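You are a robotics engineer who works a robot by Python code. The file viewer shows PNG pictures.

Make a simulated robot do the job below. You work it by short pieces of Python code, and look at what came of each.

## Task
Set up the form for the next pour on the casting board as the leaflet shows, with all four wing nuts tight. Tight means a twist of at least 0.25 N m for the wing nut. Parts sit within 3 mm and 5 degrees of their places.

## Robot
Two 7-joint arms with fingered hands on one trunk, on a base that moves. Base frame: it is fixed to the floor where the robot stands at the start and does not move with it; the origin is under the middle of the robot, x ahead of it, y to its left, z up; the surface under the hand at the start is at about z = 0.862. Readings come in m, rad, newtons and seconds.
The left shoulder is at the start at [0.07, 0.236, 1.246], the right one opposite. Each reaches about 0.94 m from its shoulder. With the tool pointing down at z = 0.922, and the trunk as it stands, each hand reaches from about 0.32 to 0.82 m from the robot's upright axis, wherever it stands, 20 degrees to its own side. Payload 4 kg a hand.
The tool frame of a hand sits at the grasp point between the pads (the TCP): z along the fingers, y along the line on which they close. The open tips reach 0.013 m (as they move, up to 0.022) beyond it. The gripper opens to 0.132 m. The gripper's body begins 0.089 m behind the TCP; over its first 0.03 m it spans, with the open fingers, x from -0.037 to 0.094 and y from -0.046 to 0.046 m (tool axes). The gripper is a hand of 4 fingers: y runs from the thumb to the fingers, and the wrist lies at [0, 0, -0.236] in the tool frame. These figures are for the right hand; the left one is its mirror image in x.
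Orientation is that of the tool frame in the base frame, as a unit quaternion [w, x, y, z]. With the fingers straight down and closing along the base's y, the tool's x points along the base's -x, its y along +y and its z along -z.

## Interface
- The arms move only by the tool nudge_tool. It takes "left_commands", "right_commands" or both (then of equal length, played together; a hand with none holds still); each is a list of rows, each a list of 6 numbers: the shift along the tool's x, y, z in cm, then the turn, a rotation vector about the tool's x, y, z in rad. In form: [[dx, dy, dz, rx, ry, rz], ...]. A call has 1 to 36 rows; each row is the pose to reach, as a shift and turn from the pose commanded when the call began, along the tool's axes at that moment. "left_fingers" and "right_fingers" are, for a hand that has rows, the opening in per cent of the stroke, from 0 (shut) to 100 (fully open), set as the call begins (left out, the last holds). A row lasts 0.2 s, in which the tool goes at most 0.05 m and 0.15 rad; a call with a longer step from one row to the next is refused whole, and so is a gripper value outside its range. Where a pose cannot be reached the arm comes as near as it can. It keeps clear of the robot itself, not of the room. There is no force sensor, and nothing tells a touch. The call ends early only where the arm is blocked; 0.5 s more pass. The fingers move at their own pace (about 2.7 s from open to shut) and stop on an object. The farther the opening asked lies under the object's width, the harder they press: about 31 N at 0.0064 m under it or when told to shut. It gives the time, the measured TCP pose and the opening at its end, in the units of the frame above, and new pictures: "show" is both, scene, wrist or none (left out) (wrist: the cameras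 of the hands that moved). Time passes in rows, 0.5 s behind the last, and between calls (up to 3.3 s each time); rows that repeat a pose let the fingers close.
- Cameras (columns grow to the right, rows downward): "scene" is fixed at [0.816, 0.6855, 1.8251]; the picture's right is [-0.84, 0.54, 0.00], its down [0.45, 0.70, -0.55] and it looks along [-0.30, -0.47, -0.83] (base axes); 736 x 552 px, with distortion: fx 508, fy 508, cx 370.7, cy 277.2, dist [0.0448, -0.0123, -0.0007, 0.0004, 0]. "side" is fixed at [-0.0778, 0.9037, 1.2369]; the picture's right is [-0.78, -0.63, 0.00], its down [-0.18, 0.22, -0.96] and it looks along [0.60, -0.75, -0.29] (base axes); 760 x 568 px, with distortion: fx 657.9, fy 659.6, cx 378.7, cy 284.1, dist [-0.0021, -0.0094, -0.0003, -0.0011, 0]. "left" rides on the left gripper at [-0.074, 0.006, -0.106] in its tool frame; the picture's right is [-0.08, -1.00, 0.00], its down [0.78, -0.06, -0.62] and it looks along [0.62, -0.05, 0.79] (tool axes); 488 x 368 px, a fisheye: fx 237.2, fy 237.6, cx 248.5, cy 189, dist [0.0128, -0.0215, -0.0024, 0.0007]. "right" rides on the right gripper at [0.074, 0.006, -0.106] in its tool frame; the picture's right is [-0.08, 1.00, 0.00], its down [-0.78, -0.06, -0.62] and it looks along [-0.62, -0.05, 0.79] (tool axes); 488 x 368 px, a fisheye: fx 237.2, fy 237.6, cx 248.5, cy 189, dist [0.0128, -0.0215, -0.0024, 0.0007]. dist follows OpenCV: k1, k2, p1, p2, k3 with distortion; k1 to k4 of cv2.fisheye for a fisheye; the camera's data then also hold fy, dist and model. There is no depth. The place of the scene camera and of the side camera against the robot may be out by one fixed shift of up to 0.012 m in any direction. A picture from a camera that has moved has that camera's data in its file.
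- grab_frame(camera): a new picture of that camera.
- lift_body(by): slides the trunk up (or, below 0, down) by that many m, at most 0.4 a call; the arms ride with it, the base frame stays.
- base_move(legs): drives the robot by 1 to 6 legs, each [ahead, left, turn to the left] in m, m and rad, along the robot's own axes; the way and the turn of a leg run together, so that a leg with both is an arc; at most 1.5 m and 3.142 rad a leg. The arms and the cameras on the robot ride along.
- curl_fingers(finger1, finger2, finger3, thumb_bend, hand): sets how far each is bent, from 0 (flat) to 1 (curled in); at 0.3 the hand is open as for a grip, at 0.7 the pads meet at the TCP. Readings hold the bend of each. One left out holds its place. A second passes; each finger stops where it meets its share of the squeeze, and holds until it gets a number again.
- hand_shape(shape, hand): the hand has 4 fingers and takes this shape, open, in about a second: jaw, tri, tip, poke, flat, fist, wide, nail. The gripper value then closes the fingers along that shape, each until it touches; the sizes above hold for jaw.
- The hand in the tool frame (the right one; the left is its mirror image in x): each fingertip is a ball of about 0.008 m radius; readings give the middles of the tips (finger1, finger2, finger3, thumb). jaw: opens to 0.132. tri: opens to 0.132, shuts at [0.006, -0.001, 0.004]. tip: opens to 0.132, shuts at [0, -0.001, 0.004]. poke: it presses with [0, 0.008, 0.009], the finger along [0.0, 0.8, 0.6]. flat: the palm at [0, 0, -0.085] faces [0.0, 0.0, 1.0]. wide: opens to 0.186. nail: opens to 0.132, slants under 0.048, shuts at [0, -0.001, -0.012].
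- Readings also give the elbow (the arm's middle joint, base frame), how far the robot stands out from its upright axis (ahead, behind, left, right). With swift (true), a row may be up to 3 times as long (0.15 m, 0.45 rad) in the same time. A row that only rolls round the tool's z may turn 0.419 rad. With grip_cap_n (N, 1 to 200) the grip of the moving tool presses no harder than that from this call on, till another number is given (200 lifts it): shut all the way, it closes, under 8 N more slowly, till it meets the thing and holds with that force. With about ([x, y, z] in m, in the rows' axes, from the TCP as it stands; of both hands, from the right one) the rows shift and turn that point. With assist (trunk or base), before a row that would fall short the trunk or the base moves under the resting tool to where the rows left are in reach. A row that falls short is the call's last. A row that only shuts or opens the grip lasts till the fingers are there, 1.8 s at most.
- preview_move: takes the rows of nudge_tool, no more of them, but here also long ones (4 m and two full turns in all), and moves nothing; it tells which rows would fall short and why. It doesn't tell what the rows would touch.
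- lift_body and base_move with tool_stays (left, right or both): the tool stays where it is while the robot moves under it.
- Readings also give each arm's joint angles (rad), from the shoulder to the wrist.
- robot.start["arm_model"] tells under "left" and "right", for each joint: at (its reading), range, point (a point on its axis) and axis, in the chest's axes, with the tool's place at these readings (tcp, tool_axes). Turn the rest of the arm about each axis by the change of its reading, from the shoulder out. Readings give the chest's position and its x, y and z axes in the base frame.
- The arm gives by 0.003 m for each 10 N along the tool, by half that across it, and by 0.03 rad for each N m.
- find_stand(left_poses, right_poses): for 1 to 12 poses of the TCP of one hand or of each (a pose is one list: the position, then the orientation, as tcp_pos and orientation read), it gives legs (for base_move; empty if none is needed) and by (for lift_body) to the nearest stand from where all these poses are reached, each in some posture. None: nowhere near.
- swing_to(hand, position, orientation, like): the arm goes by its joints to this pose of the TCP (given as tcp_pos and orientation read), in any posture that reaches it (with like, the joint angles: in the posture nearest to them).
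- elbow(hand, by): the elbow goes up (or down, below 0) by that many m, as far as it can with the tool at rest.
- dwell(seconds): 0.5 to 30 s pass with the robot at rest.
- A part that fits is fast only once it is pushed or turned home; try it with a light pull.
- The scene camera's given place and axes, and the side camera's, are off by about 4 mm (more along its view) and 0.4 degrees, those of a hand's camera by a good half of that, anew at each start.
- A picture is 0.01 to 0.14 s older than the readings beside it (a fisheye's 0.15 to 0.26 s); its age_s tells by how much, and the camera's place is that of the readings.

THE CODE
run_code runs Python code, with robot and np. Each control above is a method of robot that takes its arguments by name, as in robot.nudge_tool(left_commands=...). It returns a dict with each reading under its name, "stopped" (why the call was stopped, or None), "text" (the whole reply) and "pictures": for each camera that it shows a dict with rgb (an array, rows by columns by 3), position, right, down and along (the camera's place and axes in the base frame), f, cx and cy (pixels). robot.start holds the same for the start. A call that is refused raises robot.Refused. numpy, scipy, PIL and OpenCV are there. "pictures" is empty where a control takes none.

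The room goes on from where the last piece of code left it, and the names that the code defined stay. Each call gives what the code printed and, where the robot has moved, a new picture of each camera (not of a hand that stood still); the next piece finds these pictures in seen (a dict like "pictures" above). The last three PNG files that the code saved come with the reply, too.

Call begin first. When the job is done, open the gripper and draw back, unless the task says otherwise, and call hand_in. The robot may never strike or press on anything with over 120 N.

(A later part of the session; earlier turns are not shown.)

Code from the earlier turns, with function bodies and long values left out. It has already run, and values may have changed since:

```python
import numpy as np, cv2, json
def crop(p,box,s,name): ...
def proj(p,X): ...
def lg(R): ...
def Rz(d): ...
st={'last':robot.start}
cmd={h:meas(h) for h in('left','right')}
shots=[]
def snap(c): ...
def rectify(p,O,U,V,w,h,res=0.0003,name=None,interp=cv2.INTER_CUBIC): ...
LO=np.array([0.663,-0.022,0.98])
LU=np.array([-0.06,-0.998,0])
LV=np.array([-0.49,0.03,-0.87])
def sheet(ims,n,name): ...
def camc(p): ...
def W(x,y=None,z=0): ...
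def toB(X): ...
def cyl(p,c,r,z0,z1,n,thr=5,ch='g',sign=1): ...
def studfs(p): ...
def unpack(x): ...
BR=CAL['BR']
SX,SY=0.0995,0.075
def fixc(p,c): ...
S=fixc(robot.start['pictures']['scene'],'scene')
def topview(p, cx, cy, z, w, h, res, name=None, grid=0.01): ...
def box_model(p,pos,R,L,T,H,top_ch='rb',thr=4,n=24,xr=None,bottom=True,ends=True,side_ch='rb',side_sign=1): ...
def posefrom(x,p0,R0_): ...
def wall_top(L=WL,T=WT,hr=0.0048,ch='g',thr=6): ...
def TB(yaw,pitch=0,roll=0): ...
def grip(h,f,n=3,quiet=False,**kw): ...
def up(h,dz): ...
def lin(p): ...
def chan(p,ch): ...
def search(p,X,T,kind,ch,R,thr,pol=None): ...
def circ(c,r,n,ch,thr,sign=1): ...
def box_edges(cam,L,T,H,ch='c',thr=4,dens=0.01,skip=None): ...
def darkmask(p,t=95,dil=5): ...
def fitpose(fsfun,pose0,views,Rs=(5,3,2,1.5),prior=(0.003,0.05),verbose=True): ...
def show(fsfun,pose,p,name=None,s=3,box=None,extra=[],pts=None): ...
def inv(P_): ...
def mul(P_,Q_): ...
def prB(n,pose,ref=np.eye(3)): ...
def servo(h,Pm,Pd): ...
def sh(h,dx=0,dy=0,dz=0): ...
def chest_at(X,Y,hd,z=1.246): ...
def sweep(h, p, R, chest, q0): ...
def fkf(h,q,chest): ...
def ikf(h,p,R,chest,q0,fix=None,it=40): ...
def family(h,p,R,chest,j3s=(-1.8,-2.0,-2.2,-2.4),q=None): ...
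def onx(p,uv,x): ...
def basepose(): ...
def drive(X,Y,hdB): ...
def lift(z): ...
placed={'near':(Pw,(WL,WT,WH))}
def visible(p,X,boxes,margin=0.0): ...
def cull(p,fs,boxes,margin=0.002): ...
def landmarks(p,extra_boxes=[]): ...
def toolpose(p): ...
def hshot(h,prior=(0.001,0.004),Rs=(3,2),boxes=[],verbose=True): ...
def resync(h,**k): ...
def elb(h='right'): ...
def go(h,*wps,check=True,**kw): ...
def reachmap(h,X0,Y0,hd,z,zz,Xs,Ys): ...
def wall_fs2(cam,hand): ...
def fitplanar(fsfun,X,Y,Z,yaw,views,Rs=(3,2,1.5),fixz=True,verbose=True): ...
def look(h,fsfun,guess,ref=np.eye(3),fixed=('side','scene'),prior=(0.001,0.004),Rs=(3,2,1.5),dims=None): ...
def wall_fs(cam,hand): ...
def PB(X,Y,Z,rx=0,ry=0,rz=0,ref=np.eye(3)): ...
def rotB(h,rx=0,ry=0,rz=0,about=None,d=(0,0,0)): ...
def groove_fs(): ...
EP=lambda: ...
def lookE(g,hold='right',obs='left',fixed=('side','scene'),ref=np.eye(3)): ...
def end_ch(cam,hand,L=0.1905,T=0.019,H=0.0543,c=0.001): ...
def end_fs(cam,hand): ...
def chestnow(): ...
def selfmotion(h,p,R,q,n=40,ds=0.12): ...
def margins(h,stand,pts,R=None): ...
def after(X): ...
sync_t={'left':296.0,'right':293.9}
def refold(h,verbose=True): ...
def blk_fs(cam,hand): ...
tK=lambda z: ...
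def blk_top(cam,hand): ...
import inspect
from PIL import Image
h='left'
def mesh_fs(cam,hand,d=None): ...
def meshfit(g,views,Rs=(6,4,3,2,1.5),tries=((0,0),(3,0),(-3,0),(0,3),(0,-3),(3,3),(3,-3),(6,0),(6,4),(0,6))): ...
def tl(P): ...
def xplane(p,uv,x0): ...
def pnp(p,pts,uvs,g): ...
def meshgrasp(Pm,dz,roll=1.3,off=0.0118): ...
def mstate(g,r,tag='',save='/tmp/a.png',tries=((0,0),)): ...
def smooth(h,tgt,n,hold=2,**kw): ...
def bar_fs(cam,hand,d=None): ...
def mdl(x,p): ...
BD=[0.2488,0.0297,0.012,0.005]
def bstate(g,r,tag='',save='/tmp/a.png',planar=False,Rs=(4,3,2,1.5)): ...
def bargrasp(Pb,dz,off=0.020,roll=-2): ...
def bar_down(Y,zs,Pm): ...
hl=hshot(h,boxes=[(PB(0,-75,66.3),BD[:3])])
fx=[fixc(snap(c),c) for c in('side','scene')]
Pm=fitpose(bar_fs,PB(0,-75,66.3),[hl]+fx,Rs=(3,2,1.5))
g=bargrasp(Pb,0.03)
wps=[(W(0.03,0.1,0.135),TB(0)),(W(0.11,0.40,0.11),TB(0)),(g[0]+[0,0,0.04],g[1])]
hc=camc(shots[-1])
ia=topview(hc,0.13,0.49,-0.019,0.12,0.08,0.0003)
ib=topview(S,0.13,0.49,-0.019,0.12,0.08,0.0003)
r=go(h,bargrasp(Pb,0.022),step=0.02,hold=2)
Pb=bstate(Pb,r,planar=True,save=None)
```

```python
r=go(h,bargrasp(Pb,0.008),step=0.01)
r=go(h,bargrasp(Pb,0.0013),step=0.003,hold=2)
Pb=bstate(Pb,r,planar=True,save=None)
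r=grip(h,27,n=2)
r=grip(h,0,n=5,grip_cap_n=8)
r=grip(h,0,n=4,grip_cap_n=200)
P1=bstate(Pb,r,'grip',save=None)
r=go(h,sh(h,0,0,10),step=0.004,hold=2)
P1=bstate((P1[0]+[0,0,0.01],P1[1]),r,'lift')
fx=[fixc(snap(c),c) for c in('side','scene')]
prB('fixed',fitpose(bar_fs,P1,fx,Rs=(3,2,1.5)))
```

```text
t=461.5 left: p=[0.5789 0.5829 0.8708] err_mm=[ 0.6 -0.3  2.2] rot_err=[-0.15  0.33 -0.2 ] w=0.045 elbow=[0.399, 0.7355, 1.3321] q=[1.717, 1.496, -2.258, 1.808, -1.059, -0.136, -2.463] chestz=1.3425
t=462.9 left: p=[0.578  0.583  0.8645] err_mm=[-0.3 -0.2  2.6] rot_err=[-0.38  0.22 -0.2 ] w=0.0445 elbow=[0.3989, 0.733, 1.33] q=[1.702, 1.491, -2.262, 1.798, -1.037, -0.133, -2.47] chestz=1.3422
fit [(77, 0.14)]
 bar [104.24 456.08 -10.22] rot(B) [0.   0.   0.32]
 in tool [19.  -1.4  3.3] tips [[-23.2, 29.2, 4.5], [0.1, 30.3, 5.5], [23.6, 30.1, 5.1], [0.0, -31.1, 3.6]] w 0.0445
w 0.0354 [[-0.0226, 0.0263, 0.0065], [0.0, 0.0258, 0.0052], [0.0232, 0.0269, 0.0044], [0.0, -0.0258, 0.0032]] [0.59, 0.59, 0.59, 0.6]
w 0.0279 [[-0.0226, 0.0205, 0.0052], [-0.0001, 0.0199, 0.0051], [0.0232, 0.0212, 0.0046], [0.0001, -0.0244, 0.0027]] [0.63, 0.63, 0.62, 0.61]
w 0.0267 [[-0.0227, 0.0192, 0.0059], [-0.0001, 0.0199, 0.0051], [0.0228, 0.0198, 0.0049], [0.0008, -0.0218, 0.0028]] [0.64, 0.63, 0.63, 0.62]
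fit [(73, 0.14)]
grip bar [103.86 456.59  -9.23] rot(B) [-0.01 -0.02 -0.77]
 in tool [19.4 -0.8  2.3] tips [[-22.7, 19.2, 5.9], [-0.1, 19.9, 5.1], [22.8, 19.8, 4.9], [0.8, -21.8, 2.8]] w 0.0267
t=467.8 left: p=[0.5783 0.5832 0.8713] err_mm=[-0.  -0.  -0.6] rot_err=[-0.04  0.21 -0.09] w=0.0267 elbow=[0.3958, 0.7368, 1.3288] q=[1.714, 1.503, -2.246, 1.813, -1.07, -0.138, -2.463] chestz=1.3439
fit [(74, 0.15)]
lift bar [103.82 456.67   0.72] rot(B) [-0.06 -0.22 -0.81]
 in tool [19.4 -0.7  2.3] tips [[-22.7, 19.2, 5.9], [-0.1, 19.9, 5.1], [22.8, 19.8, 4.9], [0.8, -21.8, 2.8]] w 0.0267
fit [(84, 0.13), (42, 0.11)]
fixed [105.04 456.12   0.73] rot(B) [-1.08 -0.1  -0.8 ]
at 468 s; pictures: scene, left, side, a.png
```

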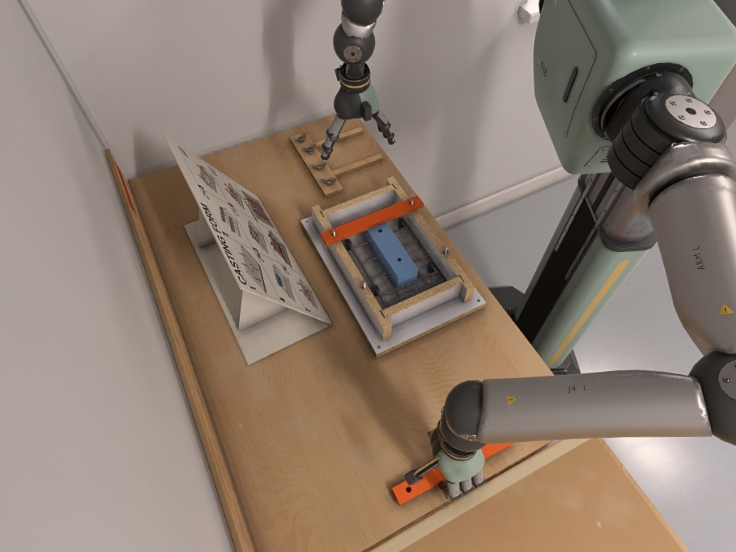

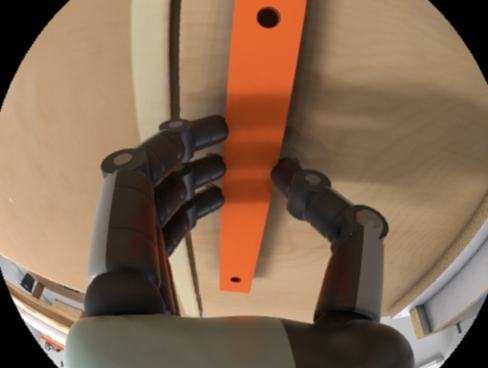

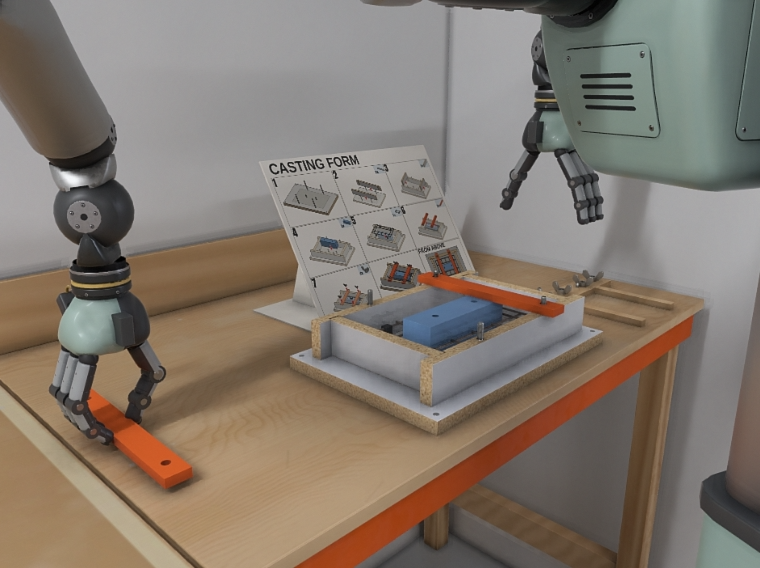

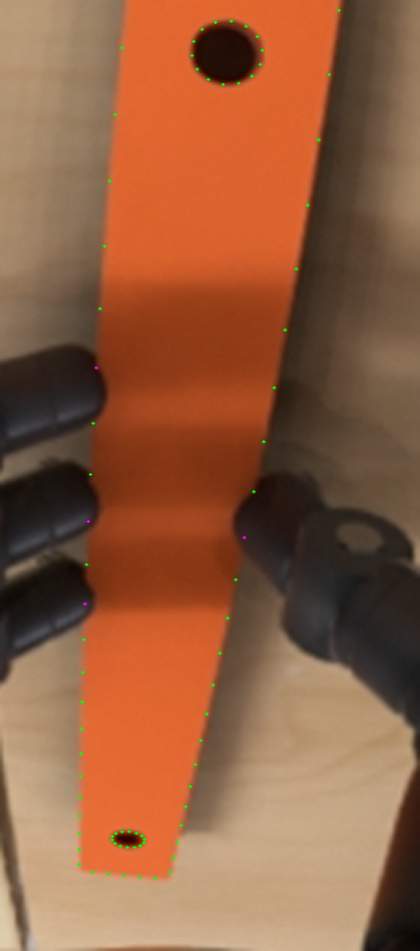

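```python
objB=mul(inv(cmd[h]),P1)
wps=[mul(PB(95,430,30),inv(objB)),mul(PB(40,290,60),inv(objB)),mul(PB(20,230,104),inv(objB)),mul(PB(0,75,104),inv(objB)),mul(PB(0,75,93),inv(objB))]
r=go(h,*wps,step=0.022,hold=3)
Pm,hl,fx=look(h,bar_fs,mul(cmd[h],objB),dims=BD[:3])
def bar_align(Y,z,Pm,n=3):
    for i in range(n):
        e=toB(Pm[0])*1000-np.array([0,Y,z]); a=np.degrees(lg(BR.T@Pm[1]))
        if np.hypot(e[0],e[1])+abs(a[2])*1.75<0.65 and abs(e[2])<1.2 and abs(a[1])<0.35: return Pm,True
        r=go(h,rotB(h,0,-a[1]*0.8,-a[2]*0.8,about=Pm[0],d=(-0.7*e[0],-0.7*e[1],-0.9*e[2])),hold=2,quiet=True)
        hl=hshot(h,boxes=[(PB(0,Y,z),BD[:3])],verbose=False); fx=[fixc(snap(c),c) for c in('side','scene')]
        Pm=fitpose(bar_fs,PB(0,Y,z),[hl]+fx,Rs=(4,3,2,1.5),verbose=False); prB('align',Pm)
    return Pm,False
Pm,ok=bar_align(75,90.8,Pm); print(ok)
crop(snap(h),(235,0,295,45),8,'/tmp/a.png')
```

```text
t=473.6 left: p=[0.4356 0.2142 0.964 ] err_mm=[-2.1  0.4 -0.2] rot_err=[-0.    0.09  0.02] w=0.0266 elbow=[0.5376, 0.4453, 1.3835] q=[1.735, 0.536, -2.005, 2.147, -1.23, -0.052, -1.155] chestz=1.3447
276 (126, 0.15452392395133507) [-2.2 -0.1 -0.5] [-0.15 -0.08  0.06]
fit [(63, 0.19)]
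hand  [-1.85 74.24 92.78] rot(B) [-0.52 -0.44  0.16]
fit [(94, 0.14), (46, 0.16)]
fixed [-2.09 74.52 92.42] rot(B) [ 0.31 -0.14  0.51]
fit [(63, 0.18), (93, 0.19), (50, 0.29)]
all   [-1.76 74.19 92.31] rot(B) [ 0.29 -0.09  0.18]
align [ 0.2  74.88 91.28] rot(B) [ 0.43 -0.05  0.07]
True
at 474 s; pictures: scene, left, side, a.png
```

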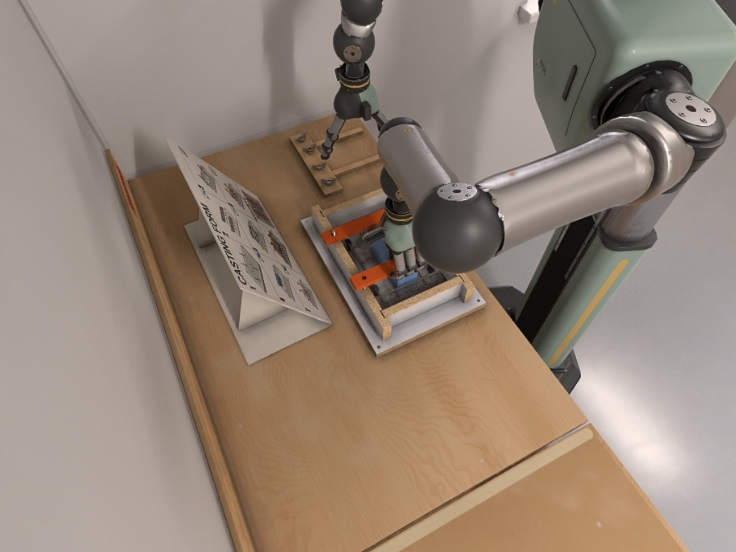

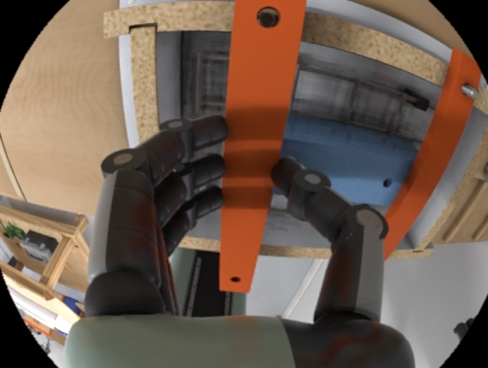

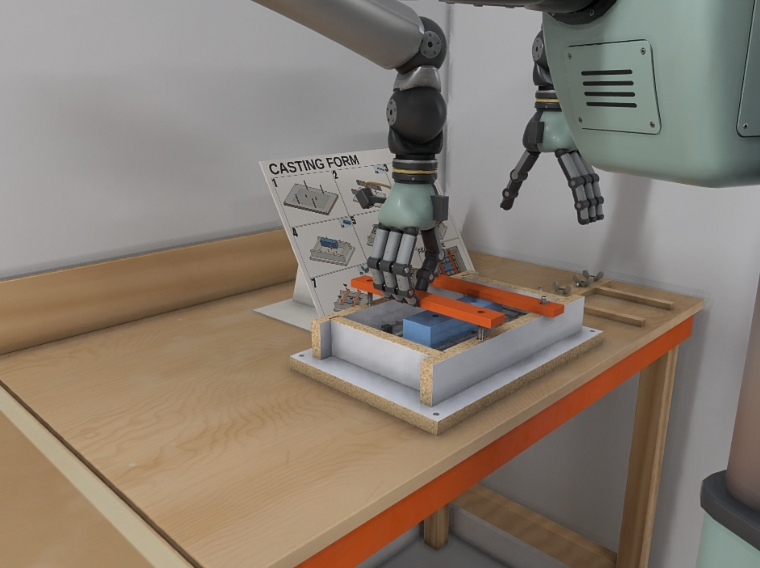

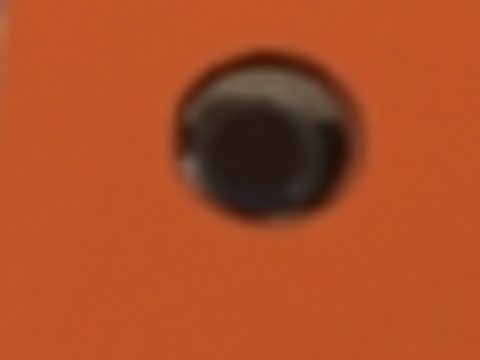

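```python
go(h,sh(h,-0.3,0.2,0),quiet=True)
Pm,ok=bar_down(75,[87.5,84.5,79,72,67.5],Pm)
crop(snap('side'),(340,230,530,350),5,'/tmp/a.png')
```

```text
87.5 [ 1.01 75.67 88.09] rot(B) [ 0.46 -0.06  0.07]
84.5 [ 0.84 75.97 84.73] rot(B) [ 0.83 -0.64 -0.13]
79 [ 0.76 75.95 78.89] rot(B) [ 1.04 -0.38 -0.25]
72 [-0.3  76.29 72.11] rot(B) [ 1.11 -0.63 -0.3 ]
67.5 [-0.3  75.74 67.94] rot(B) [ 1.34 -0.53 -0.37]
at 480 s; pictures: scene, left, side, a.png
```

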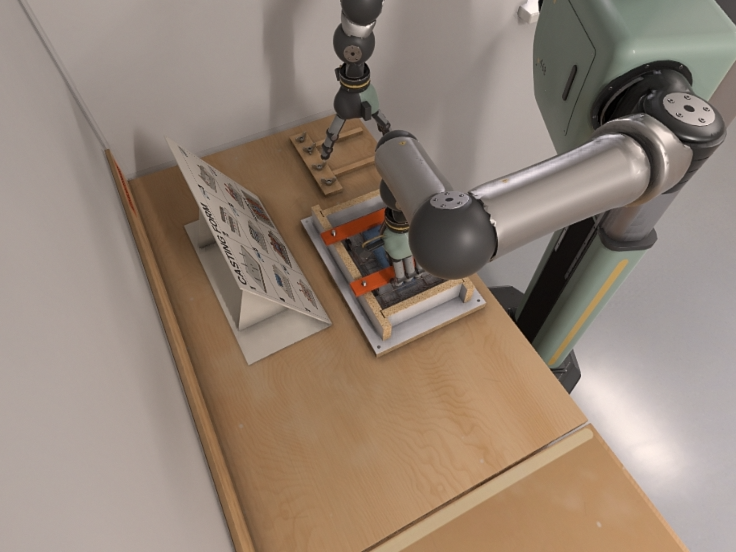

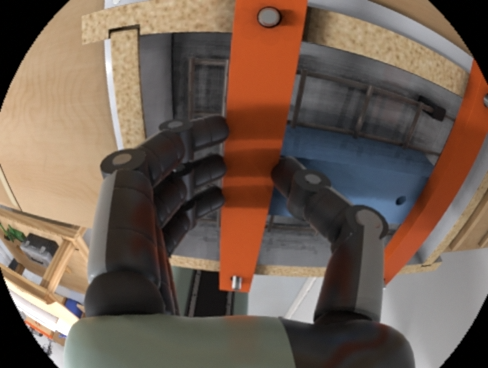

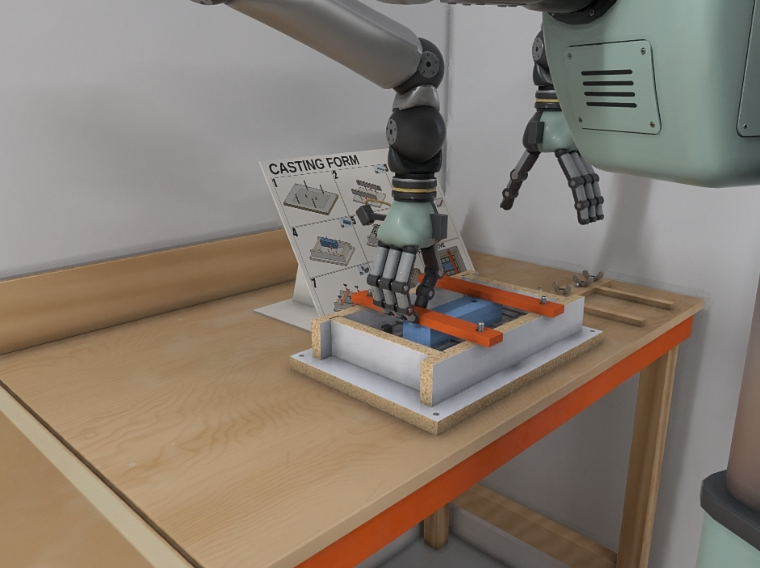

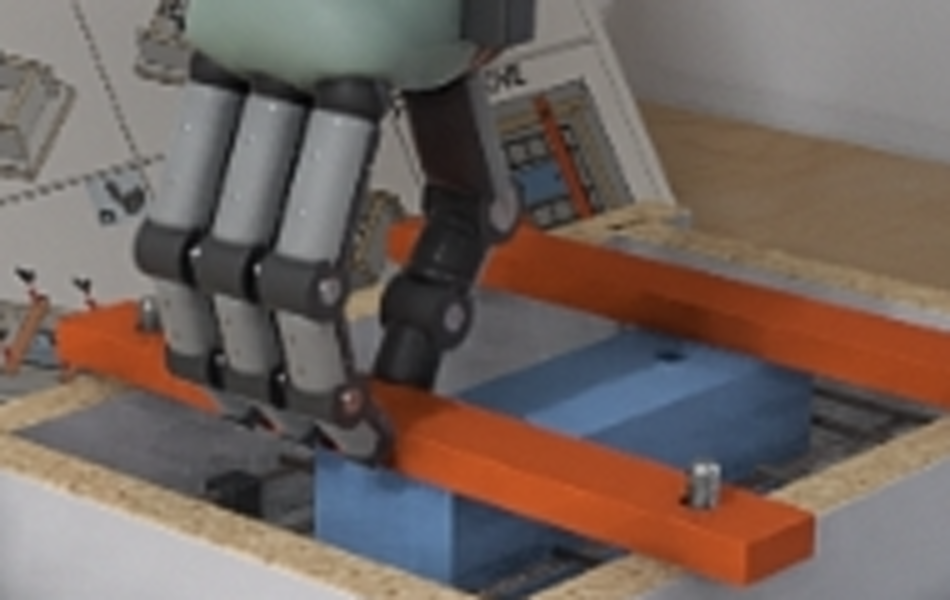

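```python
r=go(h,sh(h,0,-0.3,-1.0),hold=1)
r=grip(h,30,n=3)
r=go(h,sh(h,0,0,50),step=0.012,f=34,hold=2)
hl=hshot(h,boxes=[(PB(0,75,66.3),BD[:3])]); fx=[fixc(snap(c),c) for c in('side','scene')]
Pm=fitpose(bar_fs,PB(0,75,66.3),[hl]+fx,Rs=(3,2,1.5)); prB('bar2',Pm)
placed['barL']=(Pm,tuple(BD[:3]))
print(LO,LU,LV)
print([(s['id'],s['cam']) for s in shots[:14]])
```

```text
t=480.4 left: p=[0.4371 0.2135 0.9384] err_mm=[-1.6 -0.6  1.2] rot_err=[-0.12  0.14 -0.18] w=0.0271 elbow=[0.5359, 0.4403, 1.3645] q=[1.681, 0.525, -2.032, 2.101, -1.201, -0.103, -1.201] chestz=1.3447
w 0.0427 [[-0.0227, 0.0284, 0.0051], [0.0004, 0.028, 0.0054], [0.0227, 0.0273, 0.0059], [-0.0008, -0.0324, 0.0024]] [0.58, 0.58, 0.58, 0.56]
t=483.9 left: p=[0.4387 0.2135 0.9875] err_mm=[ 0.  -0.6  0.3] rot_err=[-0.01  0.02 -0.18] w=0.046 elbow=[0.5341, 0.4505, 1.4086] q=[1.813, 0.539, -2.012, 2.171, -1.225, 0.016, -1.15] chestz=1.3445
299 (158, 0.17485984985652603) [-0.1 -0.   0.7] [-0.05 -0.04 -0.32]
fit [(58, 0.16), (100, 0.15), (56, 0.27)]
bar2 [-0.03 75.63 66.98] rot(B) [ 0.89  0.01 -0.31]
[ 0.663 -0.022  0.98 ] [-0.06  -0.998  0.   ] [-0.49  0.03 -0.87]
[(0, 'right'), (1, 'right'), (2, 'right'), (3, 'right'), (4, 'right'), (5, 'right'), (6, 'right'), (7, 'right'), (8, 'right'), (9, 'right'), (10, 'right'), (11, 'right'), (12, 'right'), (13, 'left')]
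at 484 s; pictures: scene, left, side
```

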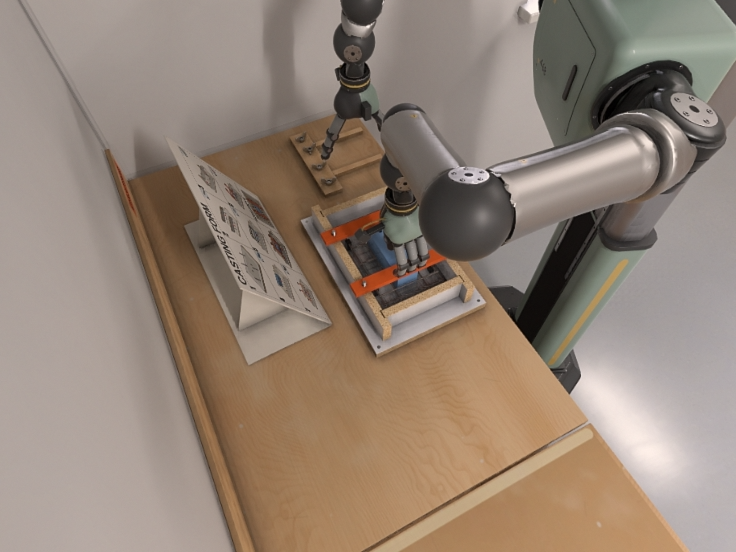

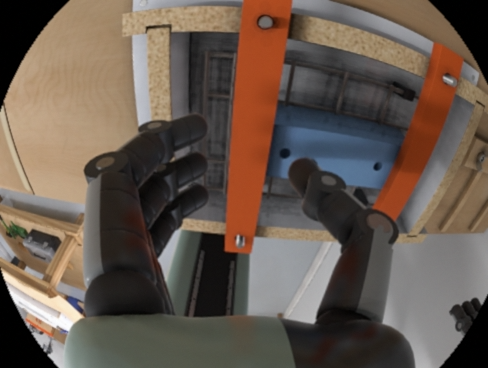

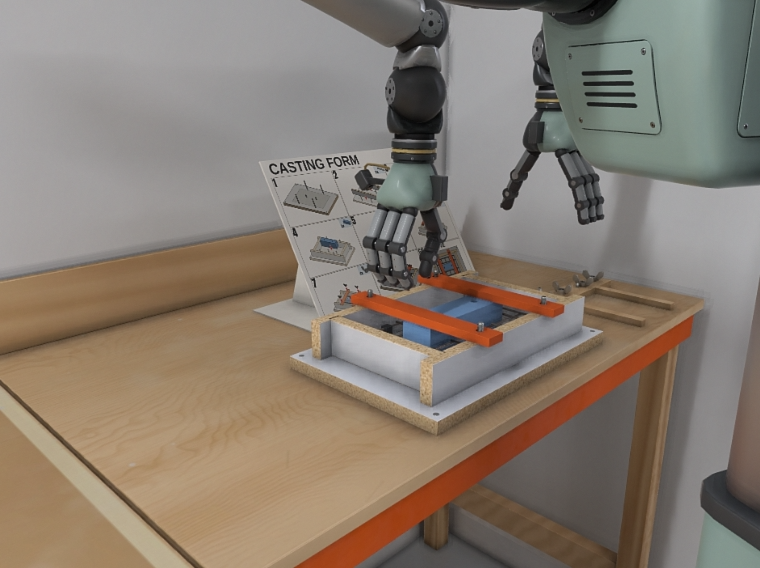

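```python
import os,glob
print(sorted([(os.path.basename(f),os.path.getsize(f)) for f in glob.glob('/tmp/*.png')+glob.glob('*.png')]))
ims=[]
for i in range(0,13):
    p=shots[i]; ims.append(cv2.resize(p['rgb'],(366,276)))
sheet(ims,4,'/tmp/a.png')
```

```text
[('a.png', 418864), ('a.png', 803387), ('b.png', 141788), ('b.png', 421660), ('c.png', 327230), ('c.png', 487013), ('left_now.png', 218065), ('m192.png', 776156), ('m198.png', 691754), ('scene.png', 542916), ('scene_now.png', 501658), ('side.png', 816492), ('side_now.png', 513152)]
at 484 s; pictures: a.png
```

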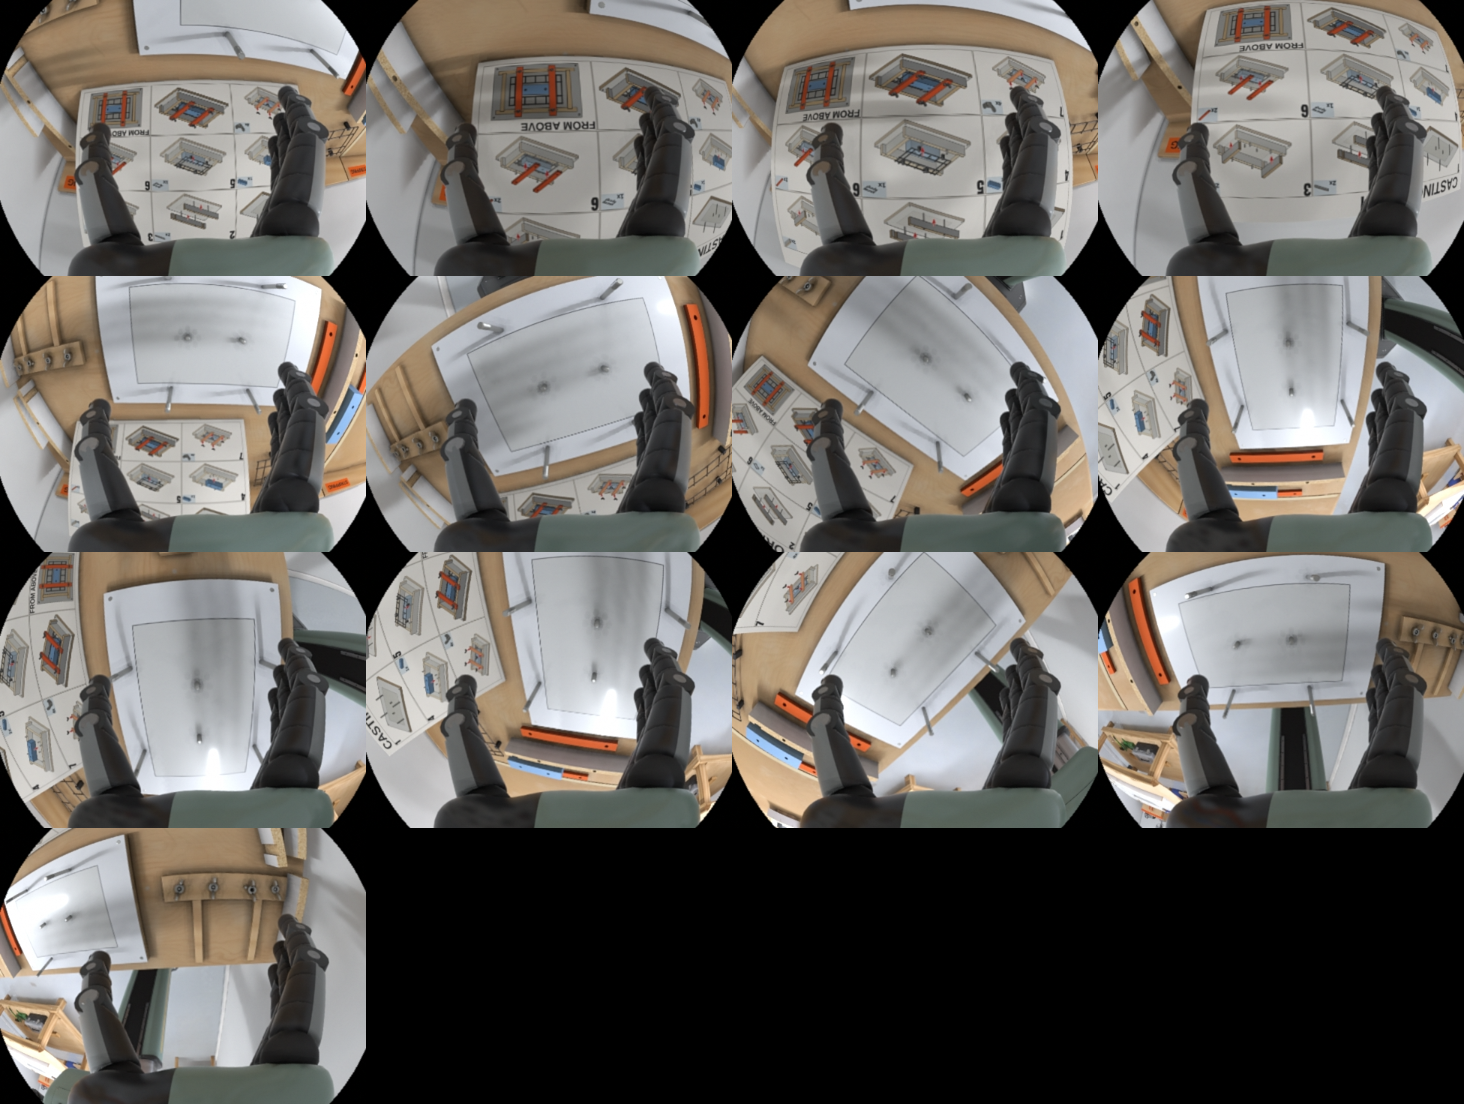

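```python
p=shots[2]; im=np.ascontiguousarray(p['rgb'][::-1,::-1]); crop(im,(30,195,440,315),3,'/tmp/a.png')
crop(shots[12],(205,40,420,135),5,'/tmp/b.png')
ptsN=[(0.02,-0.284,0.012),(0.02,-0.345,0.012),(0.017,-0.4155,0.012),(0.019,-0.465,0.012),(SX,-SY,0.09),(-SX,-SY,0.09),(SX,SY,0.09),(-SX,SY,0.09)]
```

```text
at 484 s; pictures: a.png, b.png
```

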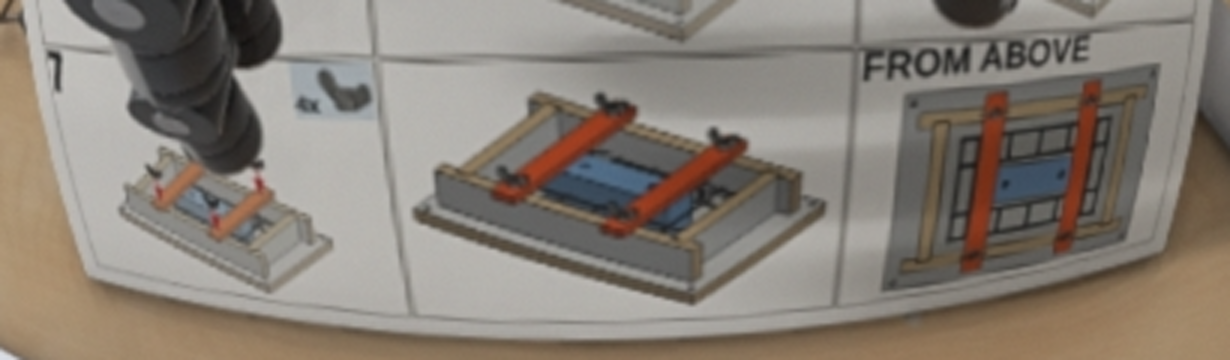

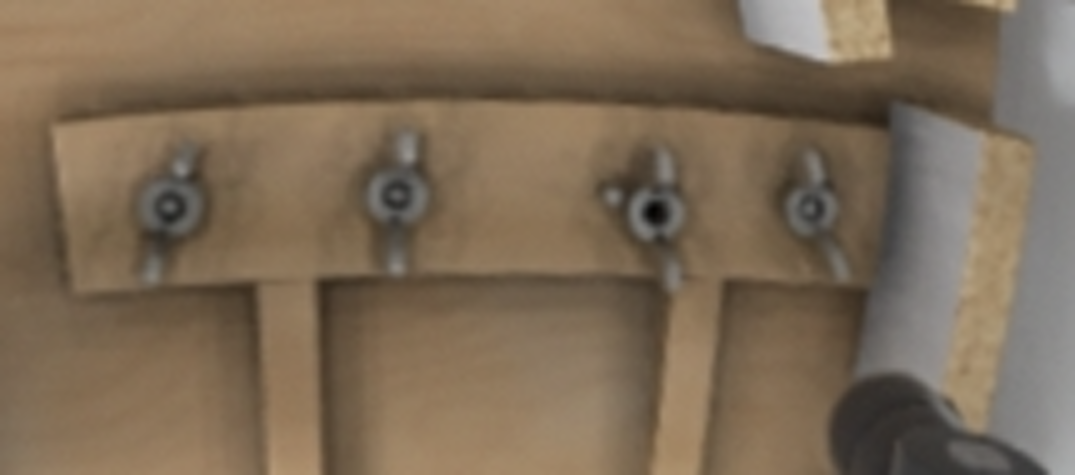

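```python
for stand in [(-0.4056,0.1006,-22.5,1.34),(-0.402,0.10,0,1.38),(-0.402,0.10,14.5,1.42),(-0.44,0.18,14.5,1.42),(-0.42,0.14,14.5,1.38),(-0.42,0.14,5,1.40),(-0.42,0.05,25,1.42)]:
    margins('right',stand,ptsN,TB(0))
print('left')
for stand in [(-0.4056,0.1006,-22.5,1.34),(-0.4056,0.0,-22.5,1.34),(-0.4056,0.0,-40,1.34),(-0.4056,-0.08,-30,1.34),(-0.402,0.10,0,1.38),(-0.42,0.14,5,1.40)]:
    margins('left',stand,ptsN,TB(90))
r=st['last']; print({k:r[k] for k in r if 'stand' in k or 'out' in k})
print(r['text'])
```

```text
(-0.4056, 0.1006, -22.5, 1.34) 0.41/0.10 0.41/0.08 0.40/0.07 0.40/0.07 0.38/0.25 0.33/0.18 0.05/0.37 0.22/0.31
(-0.402, 0.1, 0, 1.38) 0.47/0.06 0.47/0.04 0.47/0.03 0.47/0.03 0.37/0.20 0.11/0.15 0.41/0.34 0.32/0.35
(-0.402, 0.1, 14.5, 1.42) 0.62/0.07 0.66/0.06 0.71/0.05 0.73/0.05 0.39/0.19 0.06/0.15 0.41/0.33 0.24/0.37
(-0.44, 0.18, 14.5, 1.42) 0.63/0.15 0.66/0.14 0.67/0.14 0.67/0.15 0.39/0.23 0.14/0.16 0.40/0.34 0.19/0.33
(-0.42, 0.14, 14.5, 1.38) 0.51/0.10 0.55/0.09 0.59/0.09 0.60/0.09 0.31/0.20   --   0.36/0.33 0.11/0.35
(-0.42, 0.14, 5, 1.4) 0.48/0.10 0.51/0.09 0.53/0.08 0.53/0.08 0.38/0.21 0.13/0.15 0.40/0.34 0.27/0.34
(-0.42, 0.05, 25, 1.42) 0.56/0.05 0.64/0.04 0.77/0.04 0.84/0.04 0.38/0.18 0.03/0.16 0.40/0.33 0.25/0.39
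left
(-0.4056, 0.1006, -22.5, 1.34)   --     --     --     --   0.39/1.5 0.33/2.0 0.34/1.9 0.10/2.4
(-0.4056, 0.0, -22.5, 1.34) 0.23/1.1   --     --     --   0.36/1.8 0.22/2.3 0.27/2.1   --  
(-0.4056, 0.0, -40, 1.34) 0.42/1.5 0.41/1.3 0.21/0.7   --   0.27/2.1 0.01/2.5 0.18/2.3   --  
(-0.4056, -0.08, -30, 1.34) 0.42/1.7 0.42/1.4 0.23/1.0 0.01/0.6 0.28/2.1   --   0.21/2.2   --  
(-0.402, 0.1, 0, 1.38)   --     --     --     --     --   0.03/1.6 0.41/1.5 0.34/2.1
(-0.42, 0.14, 5, 1.4)   --     --     --     --     --     --   0.20/1.1 0.18/1.8
{'stands out': [0.556, 0.288, 0.465, 0.46], "right joints allow a turn about the tool's z of": [3.491, -2.618], 'right hand out of reach, approached as far as the arm can': 'row 6 (row 6: joint 3, 5 at its end (1 is at the shoulder); short by 0.005 m and 0.017 rad)', "left joints allow a turn about the tool's z of": [1.92, -4.189]}
time: 483.9
left_tcp_pos: [0.4387, 0.2135, 0.9875]
left_orientation: [-0.002, 0.04, 0.999, 0.018]
left_gripper_width: 0.046
left_shape: jaw
left_bend: [0.57, 0.56, 0.56, 0.56]
left_fingertips: [[-0.0235, 0.0303, 0.0049], [0.0, 0.0301, 0.0048], [0.0237, 0.0298, 0.0049], [-0.0008, -0.0324, 0.0024]]
left_joint angles: [1.813, 0.539, -2.012, 2.171, -1.225, 0.016, -1.15]
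left_elbow: [0.5341, 0.4505, 1.4086]
right_tcp_pos: [0.3708, -0.0577, 1.0468]
right_orientation: [0.0, -0.673, 0.74, 0.0]
right_gripper_width: 0.1319
right_shape: jaw
right_bend: [0.3, 0.3, 0.29, 0.28]
right_fingertips: [[0.0232, 0.0738, 0.0046], [-0.0002, 0.0742, 0.0051], [-0.0223, 0.0741, 0.0049], [0.0003, -0.0762, 0.0046]]
right_joint angles: [1.967, 0.522, -2.026, 2.005, -1.203, 0.204, -0.522]
right_elbow: [0.1606, -0.2288, 1.456]
left joints allow a turn about the tool's z of: [1.92, -4.189]
trunk travel left (down, up): [-0.822, 0.118]
robot x, y, heading: [0.0171, 0.2797, -0.491]
stands out: [0.556, 0.288, 0.465, 0.46]
chest position: [0.0212, 0.278, 1.3445]
chest axes: [[0.8831, -0.4692, -0.0037], [0.4692, 0.8831, 0.0], [0.0032, -0.0017, 1.0]]
at 484 s; pictures: none, as the robot has not moved
```

```python
for stand in [(-0.47,0.18,14.5,1.42),(-0.48,0.16,10,1.42),(-0.48,0.17,5,1.40),(-0.50,0.18,10,1.40),(-0.47,0.18,5,1.42)]:
    margins('right',stand,ptsN,TB(0)); margins('left',stand,ptsN[4:]+[(0,0.2,0.1),(0.1,0.25,0.1)],TB(90))
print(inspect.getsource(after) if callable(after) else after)
```

```text
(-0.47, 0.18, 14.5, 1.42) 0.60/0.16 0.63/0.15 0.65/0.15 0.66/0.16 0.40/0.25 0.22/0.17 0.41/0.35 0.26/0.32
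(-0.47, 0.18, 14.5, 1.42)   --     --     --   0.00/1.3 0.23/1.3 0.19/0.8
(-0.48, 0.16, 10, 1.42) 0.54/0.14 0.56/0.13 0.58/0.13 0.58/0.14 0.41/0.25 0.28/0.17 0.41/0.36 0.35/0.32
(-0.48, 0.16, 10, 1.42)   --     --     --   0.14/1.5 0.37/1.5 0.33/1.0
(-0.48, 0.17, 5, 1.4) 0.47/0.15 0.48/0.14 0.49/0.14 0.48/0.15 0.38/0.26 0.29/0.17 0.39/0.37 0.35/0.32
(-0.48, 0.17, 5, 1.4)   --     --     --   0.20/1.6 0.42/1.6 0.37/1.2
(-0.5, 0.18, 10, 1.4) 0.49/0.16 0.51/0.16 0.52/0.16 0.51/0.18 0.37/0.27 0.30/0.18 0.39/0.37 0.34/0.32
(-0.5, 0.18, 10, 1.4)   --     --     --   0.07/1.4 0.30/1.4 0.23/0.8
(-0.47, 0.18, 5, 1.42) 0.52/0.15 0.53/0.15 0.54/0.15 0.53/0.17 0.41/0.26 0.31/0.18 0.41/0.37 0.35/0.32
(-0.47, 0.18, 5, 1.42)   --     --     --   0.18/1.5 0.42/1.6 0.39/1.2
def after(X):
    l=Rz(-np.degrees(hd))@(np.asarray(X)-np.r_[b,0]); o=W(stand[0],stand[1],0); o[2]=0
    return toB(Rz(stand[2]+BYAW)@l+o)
at 484 s; pictures: none, as the robot has not moved
```

```python
r=go('left',up('left',0.04),f=100)
lift(1.42)
r=drive(-0.47,0.18,5)
sync_t['left']=sync_t['right']=st['last']['time']
prB('L',cmd['left']); prB('R',cmd['right']); elb()
```

```text
t=484.8 left: p=[0.438  0.2137 1.0275] err_mm=[-0.7 -0.4  0.3] rot_err=[-0.02 -0.09 -0.29] w=0.0803 elbow=[0.5233, 0.455, 1.4408] q=[1.941, 0.545, -2.016, 2.215, -1.218, 0.124, -1.117] chestz=1.3436
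chest [0.0221, 0.2784, 1.4169] None
base B [-0.4711  0.1806] 5.04031171493203 None
L [-79.29 353.55 234.54] rot(B) [  44.01 -173.58   -3.16]
R [ 12.    87.2  253.24] rot(B) [154.12 -92.99   0.  ]
   elbow B [-0.072  -0.1679  0.6604] gap 0.328
at 489 s; pictures: scene, right, left, side
```

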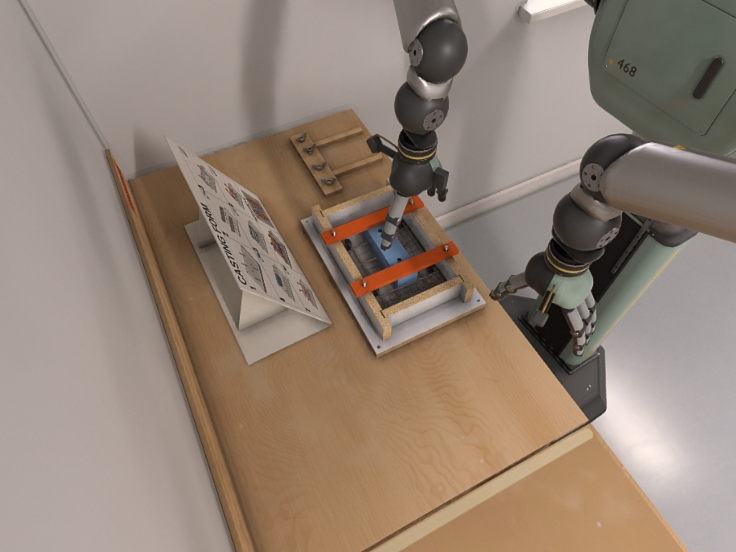

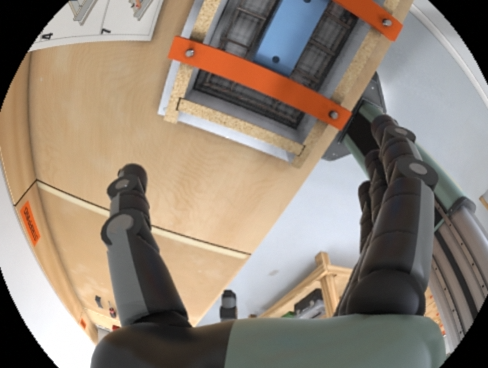

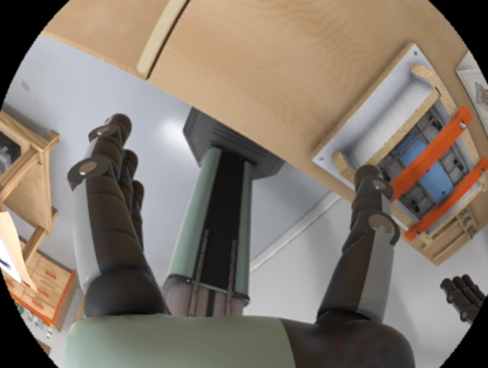

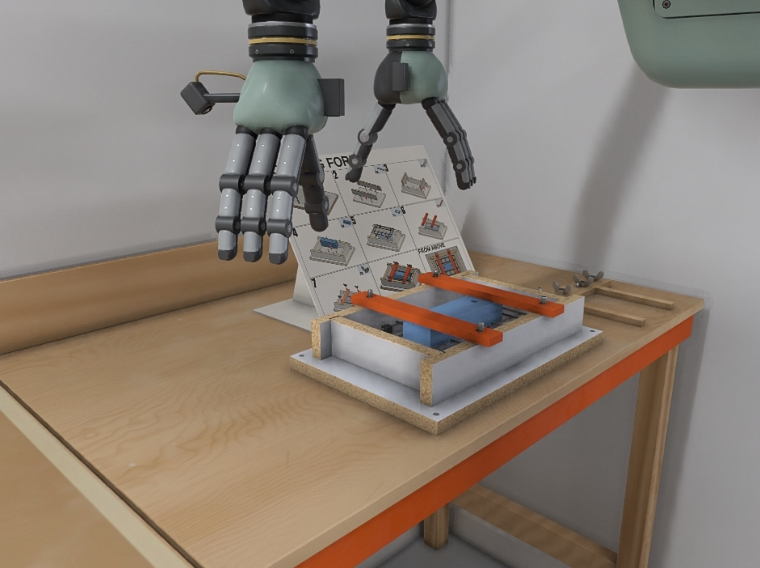

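```python
h='right'
r=go(h,(W(0.0,-0.02,0.19),TB(0)),f=35,hold=2); elb()
hl=hshot(h,prior=(0.003,0.006),Rs=(5,3,2))
r=go(h,(W(0.0,-0.10,0.16),TB(0)),hold=2)
hl=hshot(h,prior=(0.003,0.006),Rs=(5,3,2))
r=go(h,(W(0.02,-0.17,0.15),TB(0)),hold=2)
hl=hshot(h,prior=(0.003,0.006),Rs=(5,3,2))
r=go(h,(W(0.06,-0.31,0.08),TB(0)),hold=2); elb()
refold(h)
vn1=snap(h); vn1['mask']=darkmask(vn1)
hl=hshot(h,prior=(0.002,0.004),Rs=(4,3,2))
topview(camc(vn1),0.02,-0.37,0.003,0.26,0.10,0.00022,'/tmp/a.png');
```

```text
t=493.8 right: p=[0.4091 0.1222 1.0592] err_mm=[0.1 2.1 0.3] rot_err=[-0.11  0.12  0.11] w=0.0463 elbow=[0.2722, -0.1131, 1.4622] q=[1.785, 0.845, -2.005, 2.072, -1.265, -0.007, 1.283] chestz=1.4206
   elbow B [-0.1133 -0.2654  0.5933] gap 0.231
302 (199, 0.32221751572645974) [-0.5  0.4  0.2] [-0.04  0.08 -0.05]
t=495.1 right: p=[0.4003 0.0429 1.0297] err_mm=[-0.8  2.4  0.8] rot_err=[-0.11  0.12  0.23] w=0.0463 elbow=[0.2229, -0.1599, 1.4446] q=[1.763, 1.04, -2.082, 2.028, -1.218, -0.065, 1.038] chestz=1.4205
303 (198, 0.17094067702961885) [ 0.2 -0.3  0.7] [0.27 0.38 0.16]
t=496.3 right: p=[ 0.4128 -0.0303  1.0197] err_mm=[-1.4  0.9  0.8] rot_err=[0.01 0.11 0.23] w=0.0464 elbow=[0.1932, -0.1797, 1.436] q=[1.754, 1.152, -2.093, 1.885, -1.21, -0.038, 0.794] chestz=1.4205
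304 (165, 0.1575203236333592) [-0.  -0.6  0.4] [0.27 0.38 0.25]
t=498.0 right: p=[ 0.4388 -0.1735  0.9474] err_mm=[-1.5  0.9 -1.5] rot_err=[0.01 0.23 0.23] w=0.0464 elbow=[0.1895, -0.1811, 1.4055] q=[1.635, 1.157, -2.182, 1.403, -1.028, 0.112, 0.356] chestz=1.4121
   elbow B [-0.189  -0.3412  0.5366] gap 0.155
refold right 4 [-1.8  1.4  0.2] [-0.04  0.16  0.17]
306 (55, 0.11471672365910418) [-0.3 -1.5 -1.6] [ 0.01  0.02 -0.03]
at 498 s; pictures: scene, right, side, a.png
```

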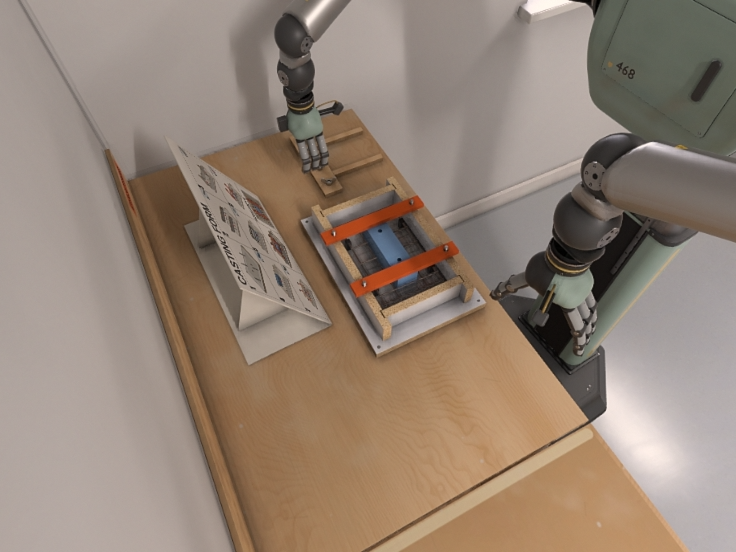

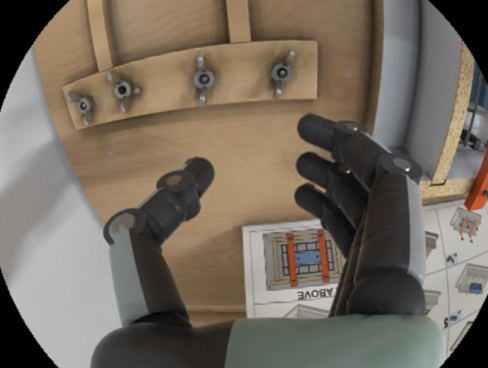

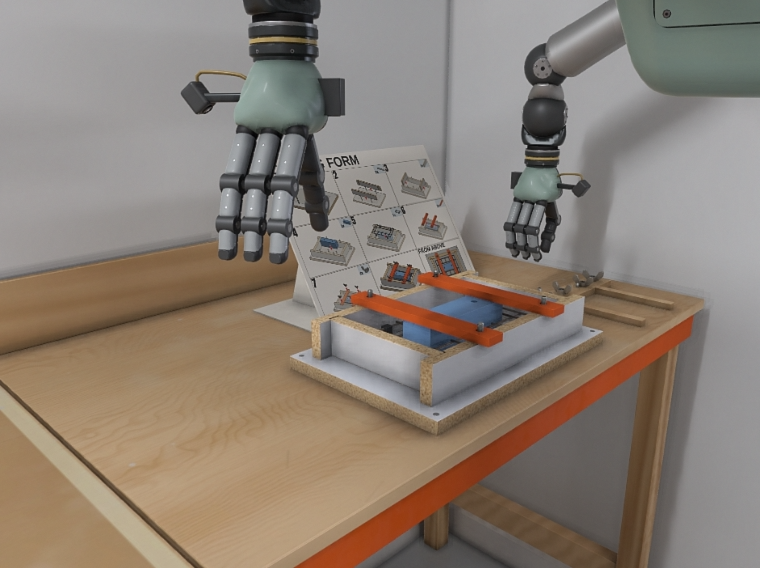

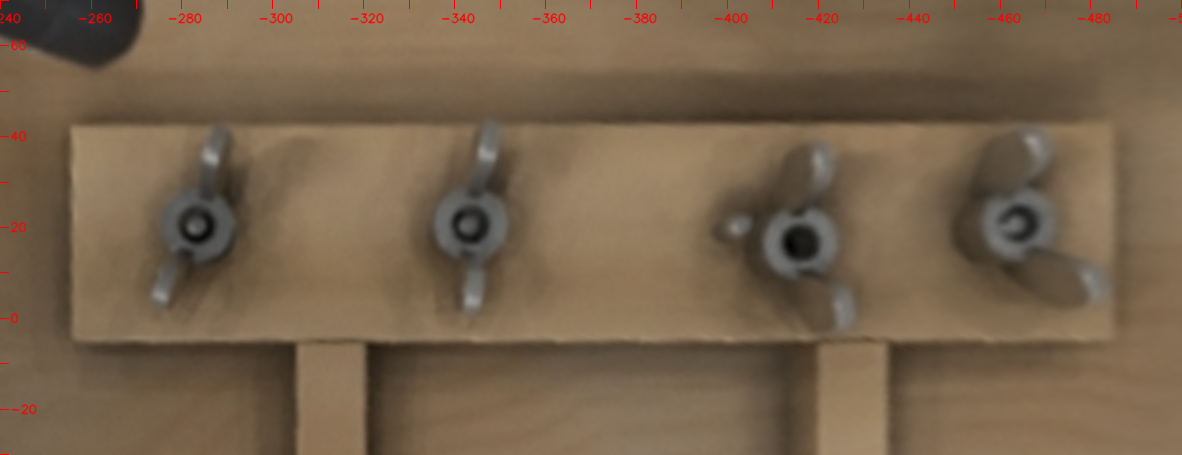

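```python
r=go(h,(W(0.085,-0.290,0.035),TB(0)),hold=2)
vn2=snap(h)
r=go(h,(W(0.04,-0.29,0.06),TB(-20)),(W(0.0,-0.315,0.045),TB(-65)),hold=2)
vn3=snap(h)
def zoom(p,P,half=40,s=8):
    u=np.round(proj(p,P)).astype(int); H_,W_=p['rgb'].shape[:2]
    x0=int(np.clip(u[0]-half,0,W_-2*half)); y0=int(np.clip(u[1]-half,0,H_-2*half))
    return cv2.resize(p['rgb'][y0:y0+2*half,x0:x0+2*half],None,fx=s,fy=s,interpolation=cv2.INTER_CUBIC),(x0,y0,x0+2*half,y0+2*half)
N1=W(0.020,-0.2835,0.003)
ims=[zoom(camc(v),N1,45,6) for v in(vn2,vn3)]; print([i[1] for i in ims])
sheet([i[0] for i in ims],2,'/tmp/a.png')
im=rectify(camc(vn3),N1,BR@Rz(-20)[:,0],[0,0,-1],0.06,0.04,0.00008); Image.fromarray(im).save('/tmp/b.png')
```

```text
t=499.8 right: p=[ 0.4654 -0.1578  0.9045] err_mm=[-1.8 -0.9  0.6] rot_err=[-0.35 -0.1  -0.46] w=0.0464 elbow=[0.2256, -0.1582, 1.379] q=[1.503, 1.03, -2.162, 1.272, -0.929, 0.14, 0.396] chestz=1.4121
t=502.6 right: p=[ 0.3794 -0.1734  0.9153] err_mm=[-0.7  0.1  1.4] rot_err=[ 0.16  0.03 -0.26] w=0.0464 elbow=[0.1403, -0.1984, 1.3835] q=[1.415, 1.311, -1.993, 1.539, -0.993, -0.021, 1.459] chestz=1.4146
[(211, 0, 301, 90), (253, 64, 343, 154)]
at 503 s; pictures: scene, right, side, a.png, b.png
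```

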